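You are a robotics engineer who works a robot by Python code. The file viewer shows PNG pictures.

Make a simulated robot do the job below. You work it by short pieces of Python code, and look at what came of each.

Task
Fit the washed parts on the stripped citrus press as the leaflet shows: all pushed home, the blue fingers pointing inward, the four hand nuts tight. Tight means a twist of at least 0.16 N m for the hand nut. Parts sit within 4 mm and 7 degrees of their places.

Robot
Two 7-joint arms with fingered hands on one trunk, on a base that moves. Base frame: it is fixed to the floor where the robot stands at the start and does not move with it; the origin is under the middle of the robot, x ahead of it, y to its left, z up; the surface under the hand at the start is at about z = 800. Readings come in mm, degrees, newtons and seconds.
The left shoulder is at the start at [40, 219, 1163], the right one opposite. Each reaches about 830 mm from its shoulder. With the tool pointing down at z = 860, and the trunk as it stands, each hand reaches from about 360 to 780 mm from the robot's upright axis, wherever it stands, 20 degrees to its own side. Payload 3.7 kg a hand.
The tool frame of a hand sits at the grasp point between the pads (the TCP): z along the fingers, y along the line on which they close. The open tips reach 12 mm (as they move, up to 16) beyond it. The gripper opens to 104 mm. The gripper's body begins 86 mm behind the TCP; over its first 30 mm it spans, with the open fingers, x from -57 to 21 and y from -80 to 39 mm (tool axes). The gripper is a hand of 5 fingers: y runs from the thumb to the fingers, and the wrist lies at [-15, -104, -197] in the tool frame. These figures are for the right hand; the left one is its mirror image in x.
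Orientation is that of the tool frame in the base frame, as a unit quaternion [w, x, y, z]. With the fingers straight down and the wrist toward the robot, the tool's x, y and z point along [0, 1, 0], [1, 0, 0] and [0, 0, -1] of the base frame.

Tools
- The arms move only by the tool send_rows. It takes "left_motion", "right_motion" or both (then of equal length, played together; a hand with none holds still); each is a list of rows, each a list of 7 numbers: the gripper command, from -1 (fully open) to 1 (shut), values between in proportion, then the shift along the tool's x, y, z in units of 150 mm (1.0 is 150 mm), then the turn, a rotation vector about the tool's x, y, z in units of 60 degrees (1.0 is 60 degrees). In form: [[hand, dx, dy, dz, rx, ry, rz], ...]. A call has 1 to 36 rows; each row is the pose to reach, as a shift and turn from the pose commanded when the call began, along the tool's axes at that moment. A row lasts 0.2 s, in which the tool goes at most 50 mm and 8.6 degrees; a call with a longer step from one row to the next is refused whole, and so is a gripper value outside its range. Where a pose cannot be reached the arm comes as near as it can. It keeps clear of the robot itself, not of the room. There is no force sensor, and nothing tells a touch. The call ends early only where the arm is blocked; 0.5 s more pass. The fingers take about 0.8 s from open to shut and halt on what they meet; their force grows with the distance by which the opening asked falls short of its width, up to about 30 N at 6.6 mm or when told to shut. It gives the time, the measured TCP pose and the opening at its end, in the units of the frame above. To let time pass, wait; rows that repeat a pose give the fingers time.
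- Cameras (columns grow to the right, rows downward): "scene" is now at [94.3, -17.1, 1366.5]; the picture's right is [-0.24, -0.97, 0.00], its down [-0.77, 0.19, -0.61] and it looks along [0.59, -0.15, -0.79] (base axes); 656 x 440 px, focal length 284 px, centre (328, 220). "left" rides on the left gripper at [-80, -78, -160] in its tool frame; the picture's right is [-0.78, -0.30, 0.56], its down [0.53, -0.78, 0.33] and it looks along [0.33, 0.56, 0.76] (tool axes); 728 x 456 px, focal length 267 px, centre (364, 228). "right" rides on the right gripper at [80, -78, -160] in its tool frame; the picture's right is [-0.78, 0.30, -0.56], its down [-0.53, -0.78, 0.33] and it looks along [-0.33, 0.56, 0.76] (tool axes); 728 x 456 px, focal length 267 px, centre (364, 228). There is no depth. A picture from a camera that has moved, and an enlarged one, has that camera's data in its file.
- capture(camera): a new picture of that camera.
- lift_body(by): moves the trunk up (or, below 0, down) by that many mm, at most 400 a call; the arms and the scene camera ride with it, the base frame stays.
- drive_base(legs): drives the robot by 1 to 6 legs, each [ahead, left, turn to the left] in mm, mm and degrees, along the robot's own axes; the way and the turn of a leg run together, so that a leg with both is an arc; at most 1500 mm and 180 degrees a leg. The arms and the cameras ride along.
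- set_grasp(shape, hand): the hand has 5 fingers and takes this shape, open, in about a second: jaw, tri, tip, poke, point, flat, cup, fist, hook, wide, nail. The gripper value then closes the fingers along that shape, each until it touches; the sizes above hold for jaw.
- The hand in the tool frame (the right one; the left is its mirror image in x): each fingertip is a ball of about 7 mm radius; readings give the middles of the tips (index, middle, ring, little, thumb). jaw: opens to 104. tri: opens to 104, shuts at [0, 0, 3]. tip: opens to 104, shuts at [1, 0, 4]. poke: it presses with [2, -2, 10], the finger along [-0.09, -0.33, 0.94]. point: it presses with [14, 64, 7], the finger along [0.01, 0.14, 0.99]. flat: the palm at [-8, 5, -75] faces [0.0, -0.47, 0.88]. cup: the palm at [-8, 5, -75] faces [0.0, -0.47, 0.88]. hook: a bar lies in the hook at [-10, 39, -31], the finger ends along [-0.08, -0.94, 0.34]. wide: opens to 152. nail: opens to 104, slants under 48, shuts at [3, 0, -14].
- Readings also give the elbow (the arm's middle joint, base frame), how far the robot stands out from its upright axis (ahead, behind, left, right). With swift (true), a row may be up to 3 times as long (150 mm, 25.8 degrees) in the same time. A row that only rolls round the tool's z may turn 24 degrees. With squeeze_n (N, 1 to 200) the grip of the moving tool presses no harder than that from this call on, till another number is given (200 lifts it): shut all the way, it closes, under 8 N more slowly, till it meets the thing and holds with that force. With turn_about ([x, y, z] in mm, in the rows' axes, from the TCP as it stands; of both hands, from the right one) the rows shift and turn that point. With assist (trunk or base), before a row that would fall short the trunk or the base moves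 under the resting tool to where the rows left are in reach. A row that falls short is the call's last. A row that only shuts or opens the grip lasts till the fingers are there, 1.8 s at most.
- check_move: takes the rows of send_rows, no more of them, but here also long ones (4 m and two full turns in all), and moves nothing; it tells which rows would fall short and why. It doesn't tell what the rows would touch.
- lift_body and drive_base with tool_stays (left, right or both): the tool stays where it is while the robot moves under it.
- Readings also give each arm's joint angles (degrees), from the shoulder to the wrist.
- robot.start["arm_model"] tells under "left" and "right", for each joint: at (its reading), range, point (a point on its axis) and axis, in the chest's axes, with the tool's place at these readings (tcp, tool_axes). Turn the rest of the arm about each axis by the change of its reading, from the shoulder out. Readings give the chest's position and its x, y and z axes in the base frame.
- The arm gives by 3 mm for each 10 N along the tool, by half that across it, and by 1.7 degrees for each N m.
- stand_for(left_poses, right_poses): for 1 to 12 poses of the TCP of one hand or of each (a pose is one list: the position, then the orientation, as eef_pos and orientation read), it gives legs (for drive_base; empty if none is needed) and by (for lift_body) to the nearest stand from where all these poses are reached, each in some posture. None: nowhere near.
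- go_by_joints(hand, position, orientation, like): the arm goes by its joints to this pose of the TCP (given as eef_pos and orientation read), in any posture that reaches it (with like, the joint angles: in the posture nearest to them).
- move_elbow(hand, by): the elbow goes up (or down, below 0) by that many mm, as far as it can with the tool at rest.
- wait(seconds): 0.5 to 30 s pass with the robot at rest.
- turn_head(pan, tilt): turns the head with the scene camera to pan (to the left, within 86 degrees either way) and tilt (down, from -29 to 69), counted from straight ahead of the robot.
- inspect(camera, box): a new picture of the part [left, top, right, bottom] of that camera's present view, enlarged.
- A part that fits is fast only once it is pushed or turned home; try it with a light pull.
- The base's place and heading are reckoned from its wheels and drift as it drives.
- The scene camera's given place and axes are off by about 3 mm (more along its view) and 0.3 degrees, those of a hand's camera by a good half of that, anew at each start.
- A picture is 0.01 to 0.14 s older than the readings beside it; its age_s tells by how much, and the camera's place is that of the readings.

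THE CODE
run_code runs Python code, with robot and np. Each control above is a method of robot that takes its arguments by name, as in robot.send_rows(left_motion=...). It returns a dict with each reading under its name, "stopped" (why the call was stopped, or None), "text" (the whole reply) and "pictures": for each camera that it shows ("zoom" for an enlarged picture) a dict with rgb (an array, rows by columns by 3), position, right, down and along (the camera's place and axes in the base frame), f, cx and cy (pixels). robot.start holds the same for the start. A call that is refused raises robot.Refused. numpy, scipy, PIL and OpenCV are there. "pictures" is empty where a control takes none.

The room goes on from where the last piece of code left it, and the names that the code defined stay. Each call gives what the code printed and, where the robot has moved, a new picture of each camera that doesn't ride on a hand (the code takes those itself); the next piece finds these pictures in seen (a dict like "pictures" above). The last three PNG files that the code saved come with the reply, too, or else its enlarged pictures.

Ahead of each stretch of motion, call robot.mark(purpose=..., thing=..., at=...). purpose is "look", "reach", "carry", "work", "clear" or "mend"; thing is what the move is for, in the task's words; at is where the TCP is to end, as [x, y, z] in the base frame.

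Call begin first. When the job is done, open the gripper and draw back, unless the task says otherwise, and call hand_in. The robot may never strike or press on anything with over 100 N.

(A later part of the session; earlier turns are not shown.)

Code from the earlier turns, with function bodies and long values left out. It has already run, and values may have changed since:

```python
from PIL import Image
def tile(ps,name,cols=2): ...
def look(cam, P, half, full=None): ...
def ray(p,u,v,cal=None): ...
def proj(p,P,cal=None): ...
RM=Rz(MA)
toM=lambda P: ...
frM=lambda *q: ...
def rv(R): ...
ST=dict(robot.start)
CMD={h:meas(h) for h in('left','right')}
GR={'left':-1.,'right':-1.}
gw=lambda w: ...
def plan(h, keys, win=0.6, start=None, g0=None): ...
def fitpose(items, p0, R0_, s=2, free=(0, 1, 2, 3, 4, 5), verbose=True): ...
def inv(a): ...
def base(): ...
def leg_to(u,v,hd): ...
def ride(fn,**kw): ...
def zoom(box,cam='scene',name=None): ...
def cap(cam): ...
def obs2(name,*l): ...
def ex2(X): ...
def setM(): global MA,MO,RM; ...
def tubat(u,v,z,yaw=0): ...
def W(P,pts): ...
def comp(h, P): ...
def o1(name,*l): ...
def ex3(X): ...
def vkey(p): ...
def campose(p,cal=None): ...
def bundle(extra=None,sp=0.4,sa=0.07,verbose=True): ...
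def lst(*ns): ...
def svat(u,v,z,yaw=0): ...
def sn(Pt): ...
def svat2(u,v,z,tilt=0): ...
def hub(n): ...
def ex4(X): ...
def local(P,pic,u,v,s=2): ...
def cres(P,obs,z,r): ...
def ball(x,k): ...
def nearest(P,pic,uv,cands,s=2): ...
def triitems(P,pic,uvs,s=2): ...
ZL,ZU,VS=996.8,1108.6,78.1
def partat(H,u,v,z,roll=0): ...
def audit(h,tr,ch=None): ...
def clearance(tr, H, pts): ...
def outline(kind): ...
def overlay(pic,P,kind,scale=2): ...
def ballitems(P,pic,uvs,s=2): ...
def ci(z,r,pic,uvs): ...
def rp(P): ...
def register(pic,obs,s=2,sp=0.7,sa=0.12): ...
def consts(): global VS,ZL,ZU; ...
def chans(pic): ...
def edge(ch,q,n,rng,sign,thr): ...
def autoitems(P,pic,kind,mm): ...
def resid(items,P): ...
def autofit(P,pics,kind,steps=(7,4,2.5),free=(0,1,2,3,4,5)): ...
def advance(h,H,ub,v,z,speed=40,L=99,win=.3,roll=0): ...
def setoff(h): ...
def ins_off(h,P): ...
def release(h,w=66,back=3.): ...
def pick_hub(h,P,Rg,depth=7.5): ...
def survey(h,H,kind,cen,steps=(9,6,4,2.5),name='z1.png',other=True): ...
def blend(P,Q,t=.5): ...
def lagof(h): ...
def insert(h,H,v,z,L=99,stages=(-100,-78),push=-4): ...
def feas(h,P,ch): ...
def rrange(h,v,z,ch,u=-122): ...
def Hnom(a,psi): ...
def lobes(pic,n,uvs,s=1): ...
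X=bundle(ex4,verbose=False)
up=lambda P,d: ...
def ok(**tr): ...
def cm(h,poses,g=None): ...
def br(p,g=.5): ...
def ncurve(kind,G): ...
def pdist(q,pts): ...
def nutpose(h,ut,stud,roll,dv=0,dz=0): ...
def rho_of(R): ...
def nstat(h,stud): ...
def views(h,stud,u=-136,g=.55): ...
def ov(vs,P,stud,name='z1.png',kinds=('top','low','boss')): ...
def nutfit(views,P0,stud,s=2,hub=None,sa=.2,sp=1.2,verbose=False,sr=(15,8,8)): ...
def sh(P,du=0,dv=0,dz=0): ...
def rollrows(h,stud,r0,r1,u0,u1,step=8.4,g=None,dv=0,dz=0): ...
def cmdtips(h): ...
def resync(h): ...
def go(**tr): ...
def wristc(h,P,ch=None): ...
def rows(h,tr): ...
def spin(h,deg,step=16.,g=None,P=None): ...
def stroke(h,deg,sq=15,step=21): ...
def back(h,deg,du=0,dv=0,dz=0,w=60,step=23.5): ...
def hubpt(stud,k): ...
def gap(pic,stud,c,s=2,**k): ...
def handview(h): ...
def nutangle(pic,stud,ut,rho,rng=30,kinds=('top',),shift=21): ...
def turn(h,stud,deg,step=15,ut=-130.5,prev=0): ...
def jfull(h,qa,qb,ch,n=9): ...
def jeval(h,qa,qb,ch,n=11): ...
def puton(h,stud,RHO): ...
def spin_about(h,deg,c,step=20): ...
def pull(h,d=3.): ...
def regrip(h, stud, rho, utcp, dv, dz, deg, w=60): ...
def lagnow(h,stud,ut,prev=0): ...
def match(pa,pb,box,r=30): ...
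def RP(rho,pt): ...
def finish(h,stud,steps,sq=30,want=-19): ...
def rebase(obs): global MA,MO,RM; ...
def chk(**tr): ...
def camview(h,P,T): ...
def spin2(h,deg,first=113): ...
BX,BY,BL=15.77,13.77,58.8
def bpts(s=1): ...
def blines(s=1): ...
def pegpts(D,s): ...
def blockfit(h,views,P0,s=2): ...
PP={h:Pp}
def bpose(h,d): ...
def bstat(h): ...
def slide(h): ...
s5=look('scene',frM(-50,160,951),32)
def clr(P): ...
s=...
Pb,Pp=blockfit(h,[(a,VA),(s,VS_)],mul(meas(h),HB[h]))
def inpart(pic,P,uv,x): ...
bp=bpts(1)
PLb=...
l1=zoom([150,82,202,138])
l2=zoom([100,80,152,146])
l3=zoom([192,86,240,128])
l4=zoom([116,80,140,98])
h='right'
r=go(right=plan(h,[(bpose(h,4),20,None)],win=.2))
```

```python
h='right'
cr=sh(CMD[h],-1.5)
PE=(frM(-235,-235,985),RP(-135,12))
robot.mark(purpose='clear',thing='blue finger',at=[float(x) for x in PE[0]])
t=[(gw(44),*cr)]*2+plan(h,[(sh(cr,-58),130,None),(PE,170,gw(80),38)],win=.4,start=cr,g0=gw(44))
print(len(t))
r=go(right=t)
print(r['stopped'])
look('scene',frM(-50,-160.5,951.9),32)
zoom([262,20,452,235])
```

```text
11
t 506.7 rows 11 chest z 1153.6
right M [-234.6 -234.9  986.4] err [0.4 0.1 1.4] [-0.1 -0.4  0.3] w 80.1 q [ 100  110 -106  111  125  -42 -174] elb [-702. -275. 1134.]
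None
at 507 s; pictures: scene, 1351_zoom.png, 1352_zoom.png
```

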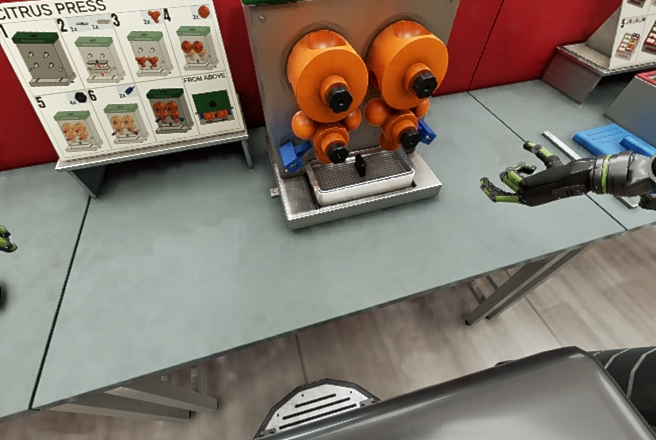

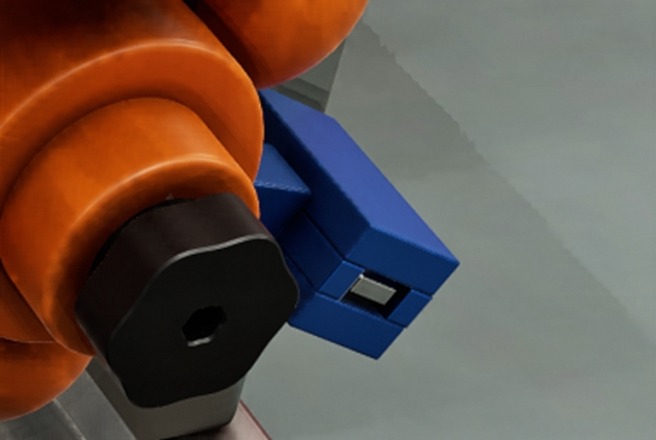

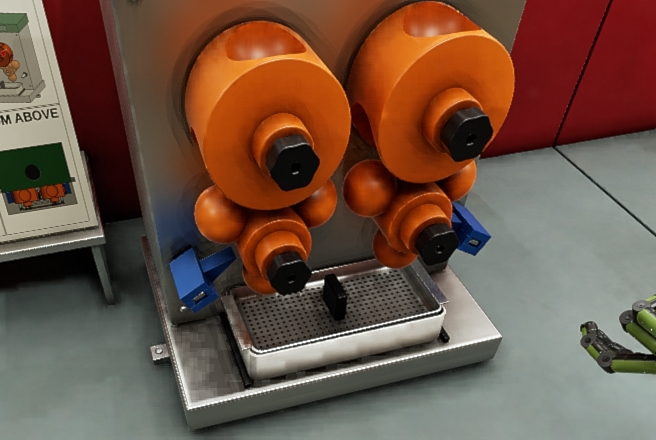

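```python
full=cap('scene')
ims=[]
for st,v,z in (('tUL',VS,ZU),('tUR',-VS,ZU),('tLL',VS,ZL),('tLR',-VS,ZL)):
    T=toM(X[st])
    p=look('scene',frM(-130,T[1],T[2]),26,full)
    a,im,s=nutangle(p,st,-130,-3.4)
    print(st,np.round(T,1),round(a,1),round(s,4))
    ims.append(im)
tile(ims,'nuts.png')
pl=look('scene',frM(-50,160.5,951.9),26,full)
pr=look('scene',frM(-50,-160.5,951.9),26,full)
pt=look('scene',frM(-70,0,880),75,full)
pf=zoom([130,80,250,160])
tile([br(pl),br(pr),pt,pf],'final.png')
```

```text
tUL [-123.    78.  1110.8] -4.4 0.0296
tUR [-123.   -78.  1110.8] -5.4 0.0293
tLL [-123.    78.   998.7] -3.9 0.0291
tLR [-123.   -78.1  998.7] -4.8 0.0282
at 507 s; pictures: nuts.png, final.png
```

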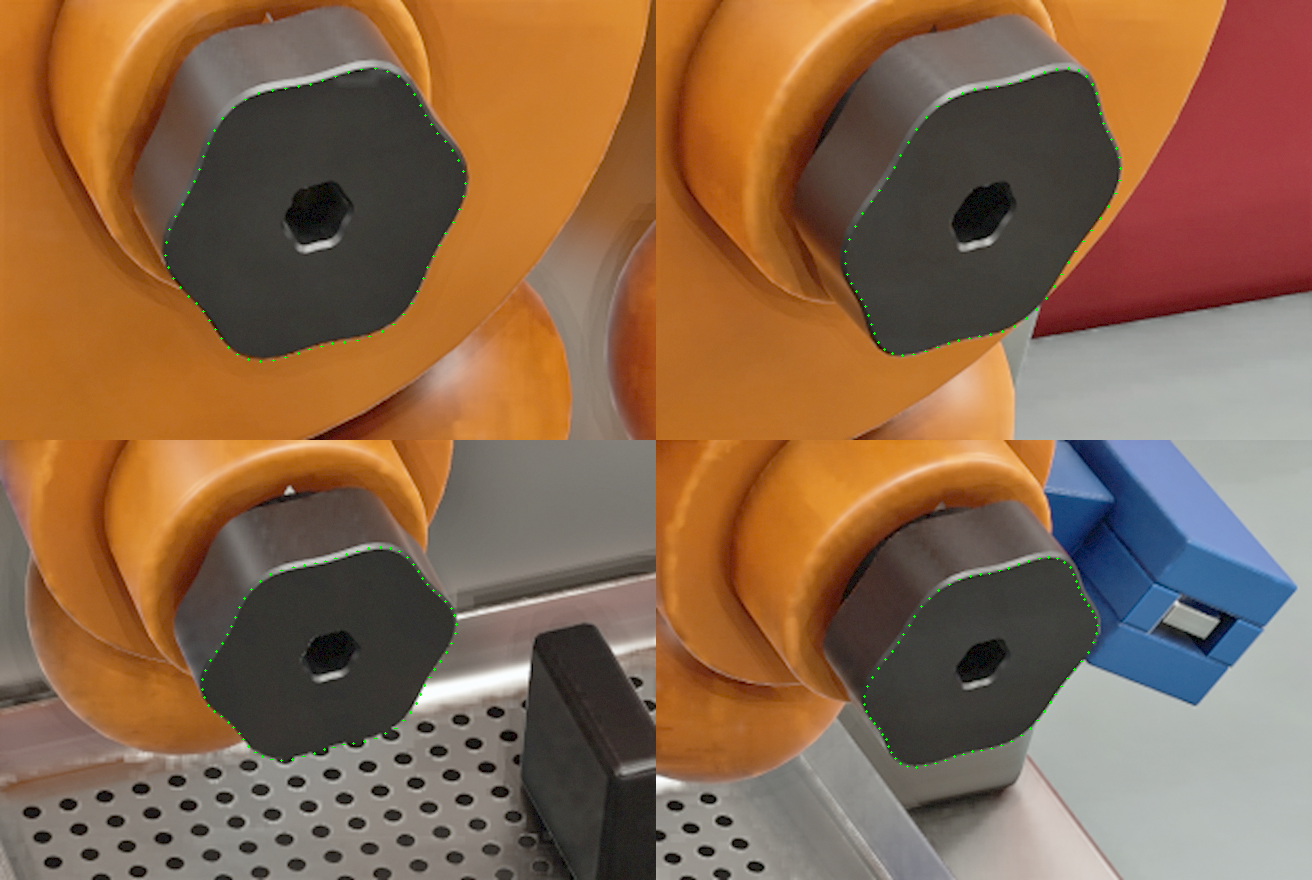

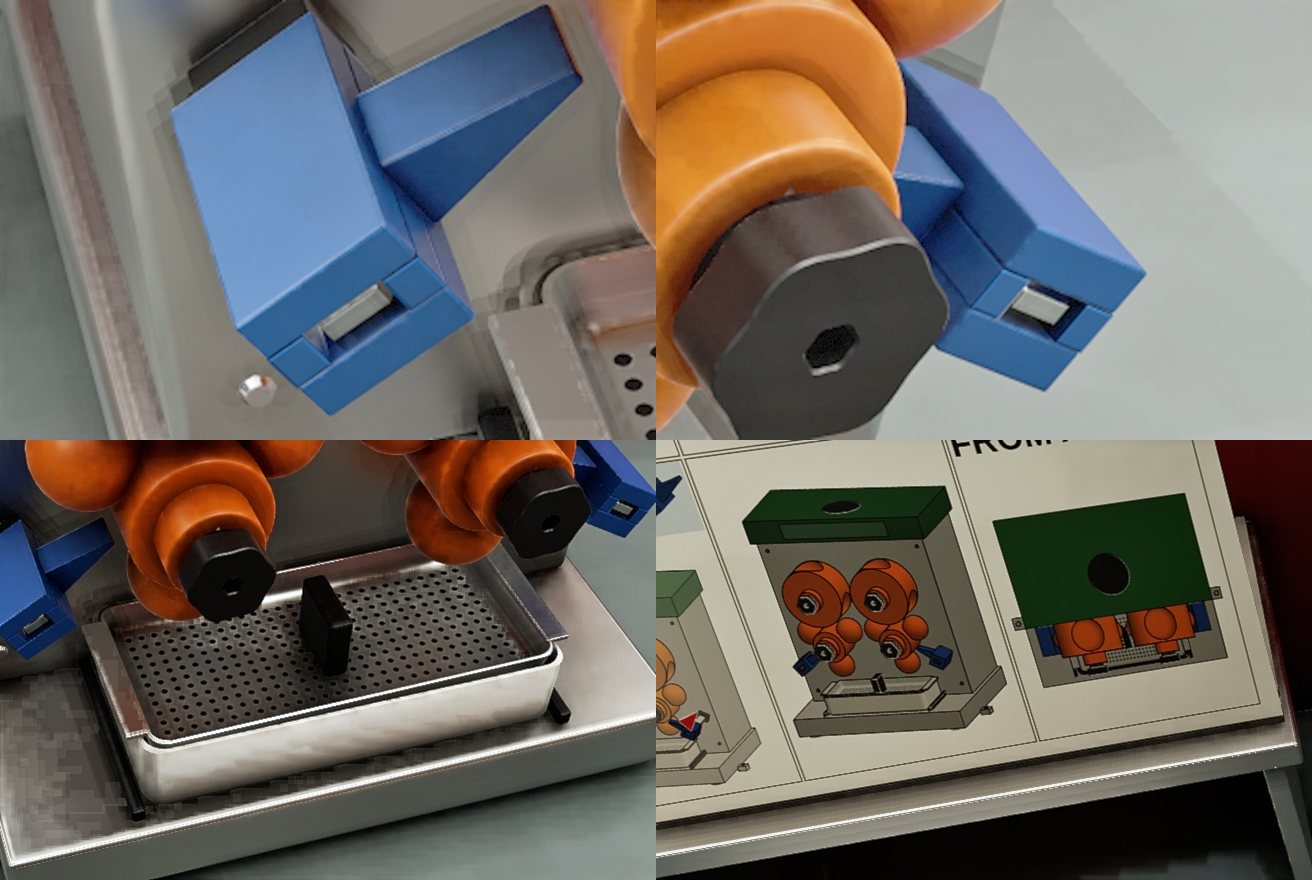

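```python
ims=[]
for cam in ('scene','scene','right'):
    full=cap(cam)
    out=[]
    for st in ('tUL','tUR','tLL','tLR'):
        T=toM(X[st]);P=frM(-130,T[1],T[2])
        u,v=proj(full,P)
        H,Wd=full['rgb'].shape[:2]
        if not(20<u<Wd-20 and 20<v<H-20): out.append((st,None));continue
        p=look(cam,P,26 if cam=='scene' else 48,full)
        a,im,s=nutangle(p,st,-130,-3.4,shift=30)
        out.append((st,round(a,1),round(s,4)))
        if cam=='right': ims.append(im)
    print(cam,out)
Image.fromarray(full['rgb']).save('rfull.png')
if ims: tile(ims,'nutsR.png')
```

```text
scene [('tUL', np.float64(-4.2), np.float64(0.0296)), ('tUR', np.float64(-5.0), np.float64(0.0293)), ('tLL', np.float64(-3.9), np.float64(0.0292)), ('tLR', np.float64(-3.6), np.float64(0.028))]
scene [('tUL', np.float64(-5.2), np.float64(0.0295)), ('tUR', np.float64(-3.9), np.float64(0.0293)), ('tLL', np.float64(-3.9), np.float64(0.0291)), ('tLR', np.float64(-3.5), np.float64(0.0281))]
right [('tUL', np.float64(-12.4), np.float64(0.0016)), ('tUR', np.float64(-4.8), np.float64(0.0208)), ('tLL', np.float64(-9.6), np.float64(0.0019)), ('tLR', np.float64(-8.6), np.float64(0.0063))]
at 507 s; pictures: rfull.png, nutsR.png
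```

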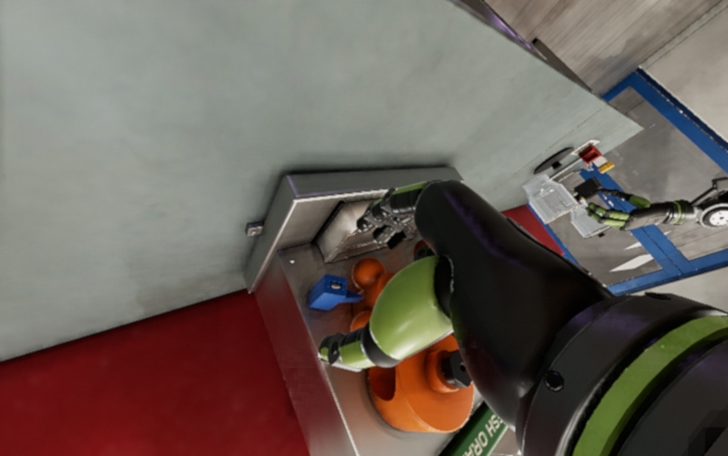

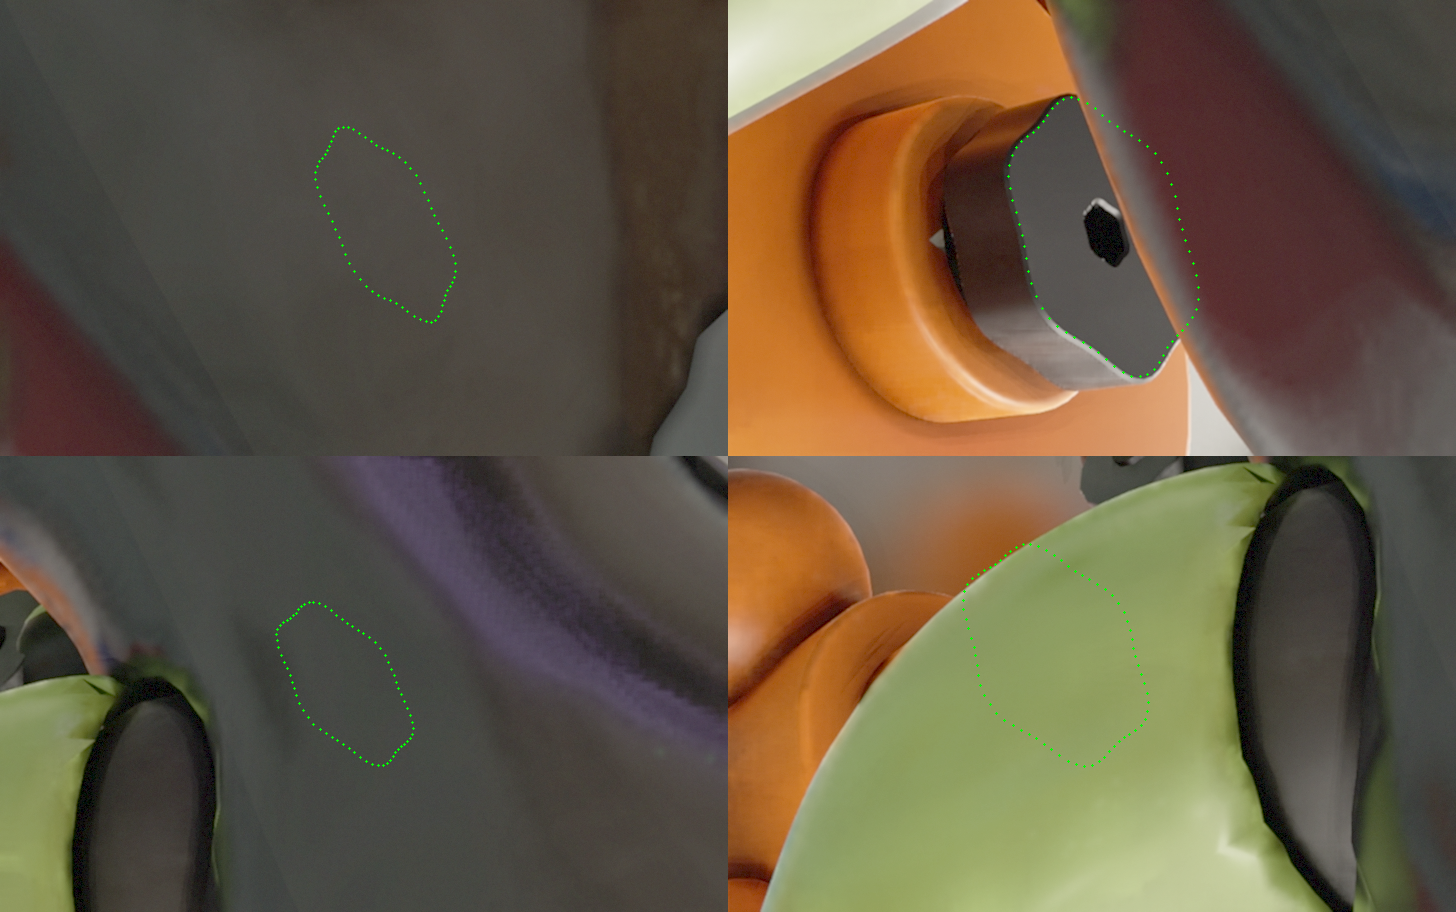

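```python
p=look('right',frM(-42,-160.5,951.9),50)
tile([br(p)],'bluer.png',1)
print(ST['left_width'],ST['right_width'])
```

```text
58.7 80.1
at 507 s; pictures: bluer.png
```

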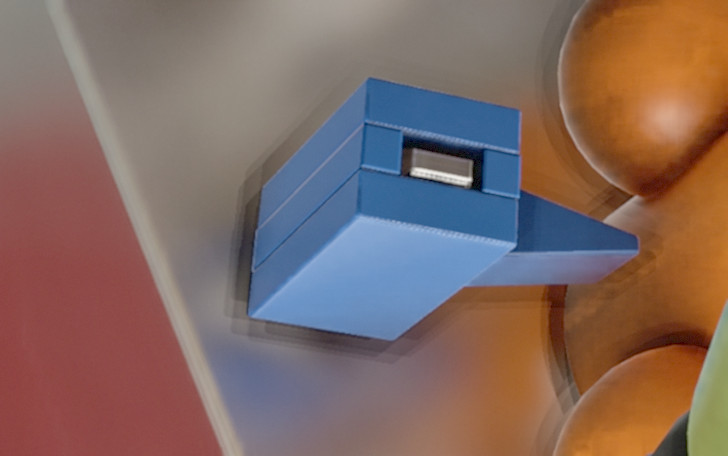

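Request:
hand_in()

```text
Handed in.
```

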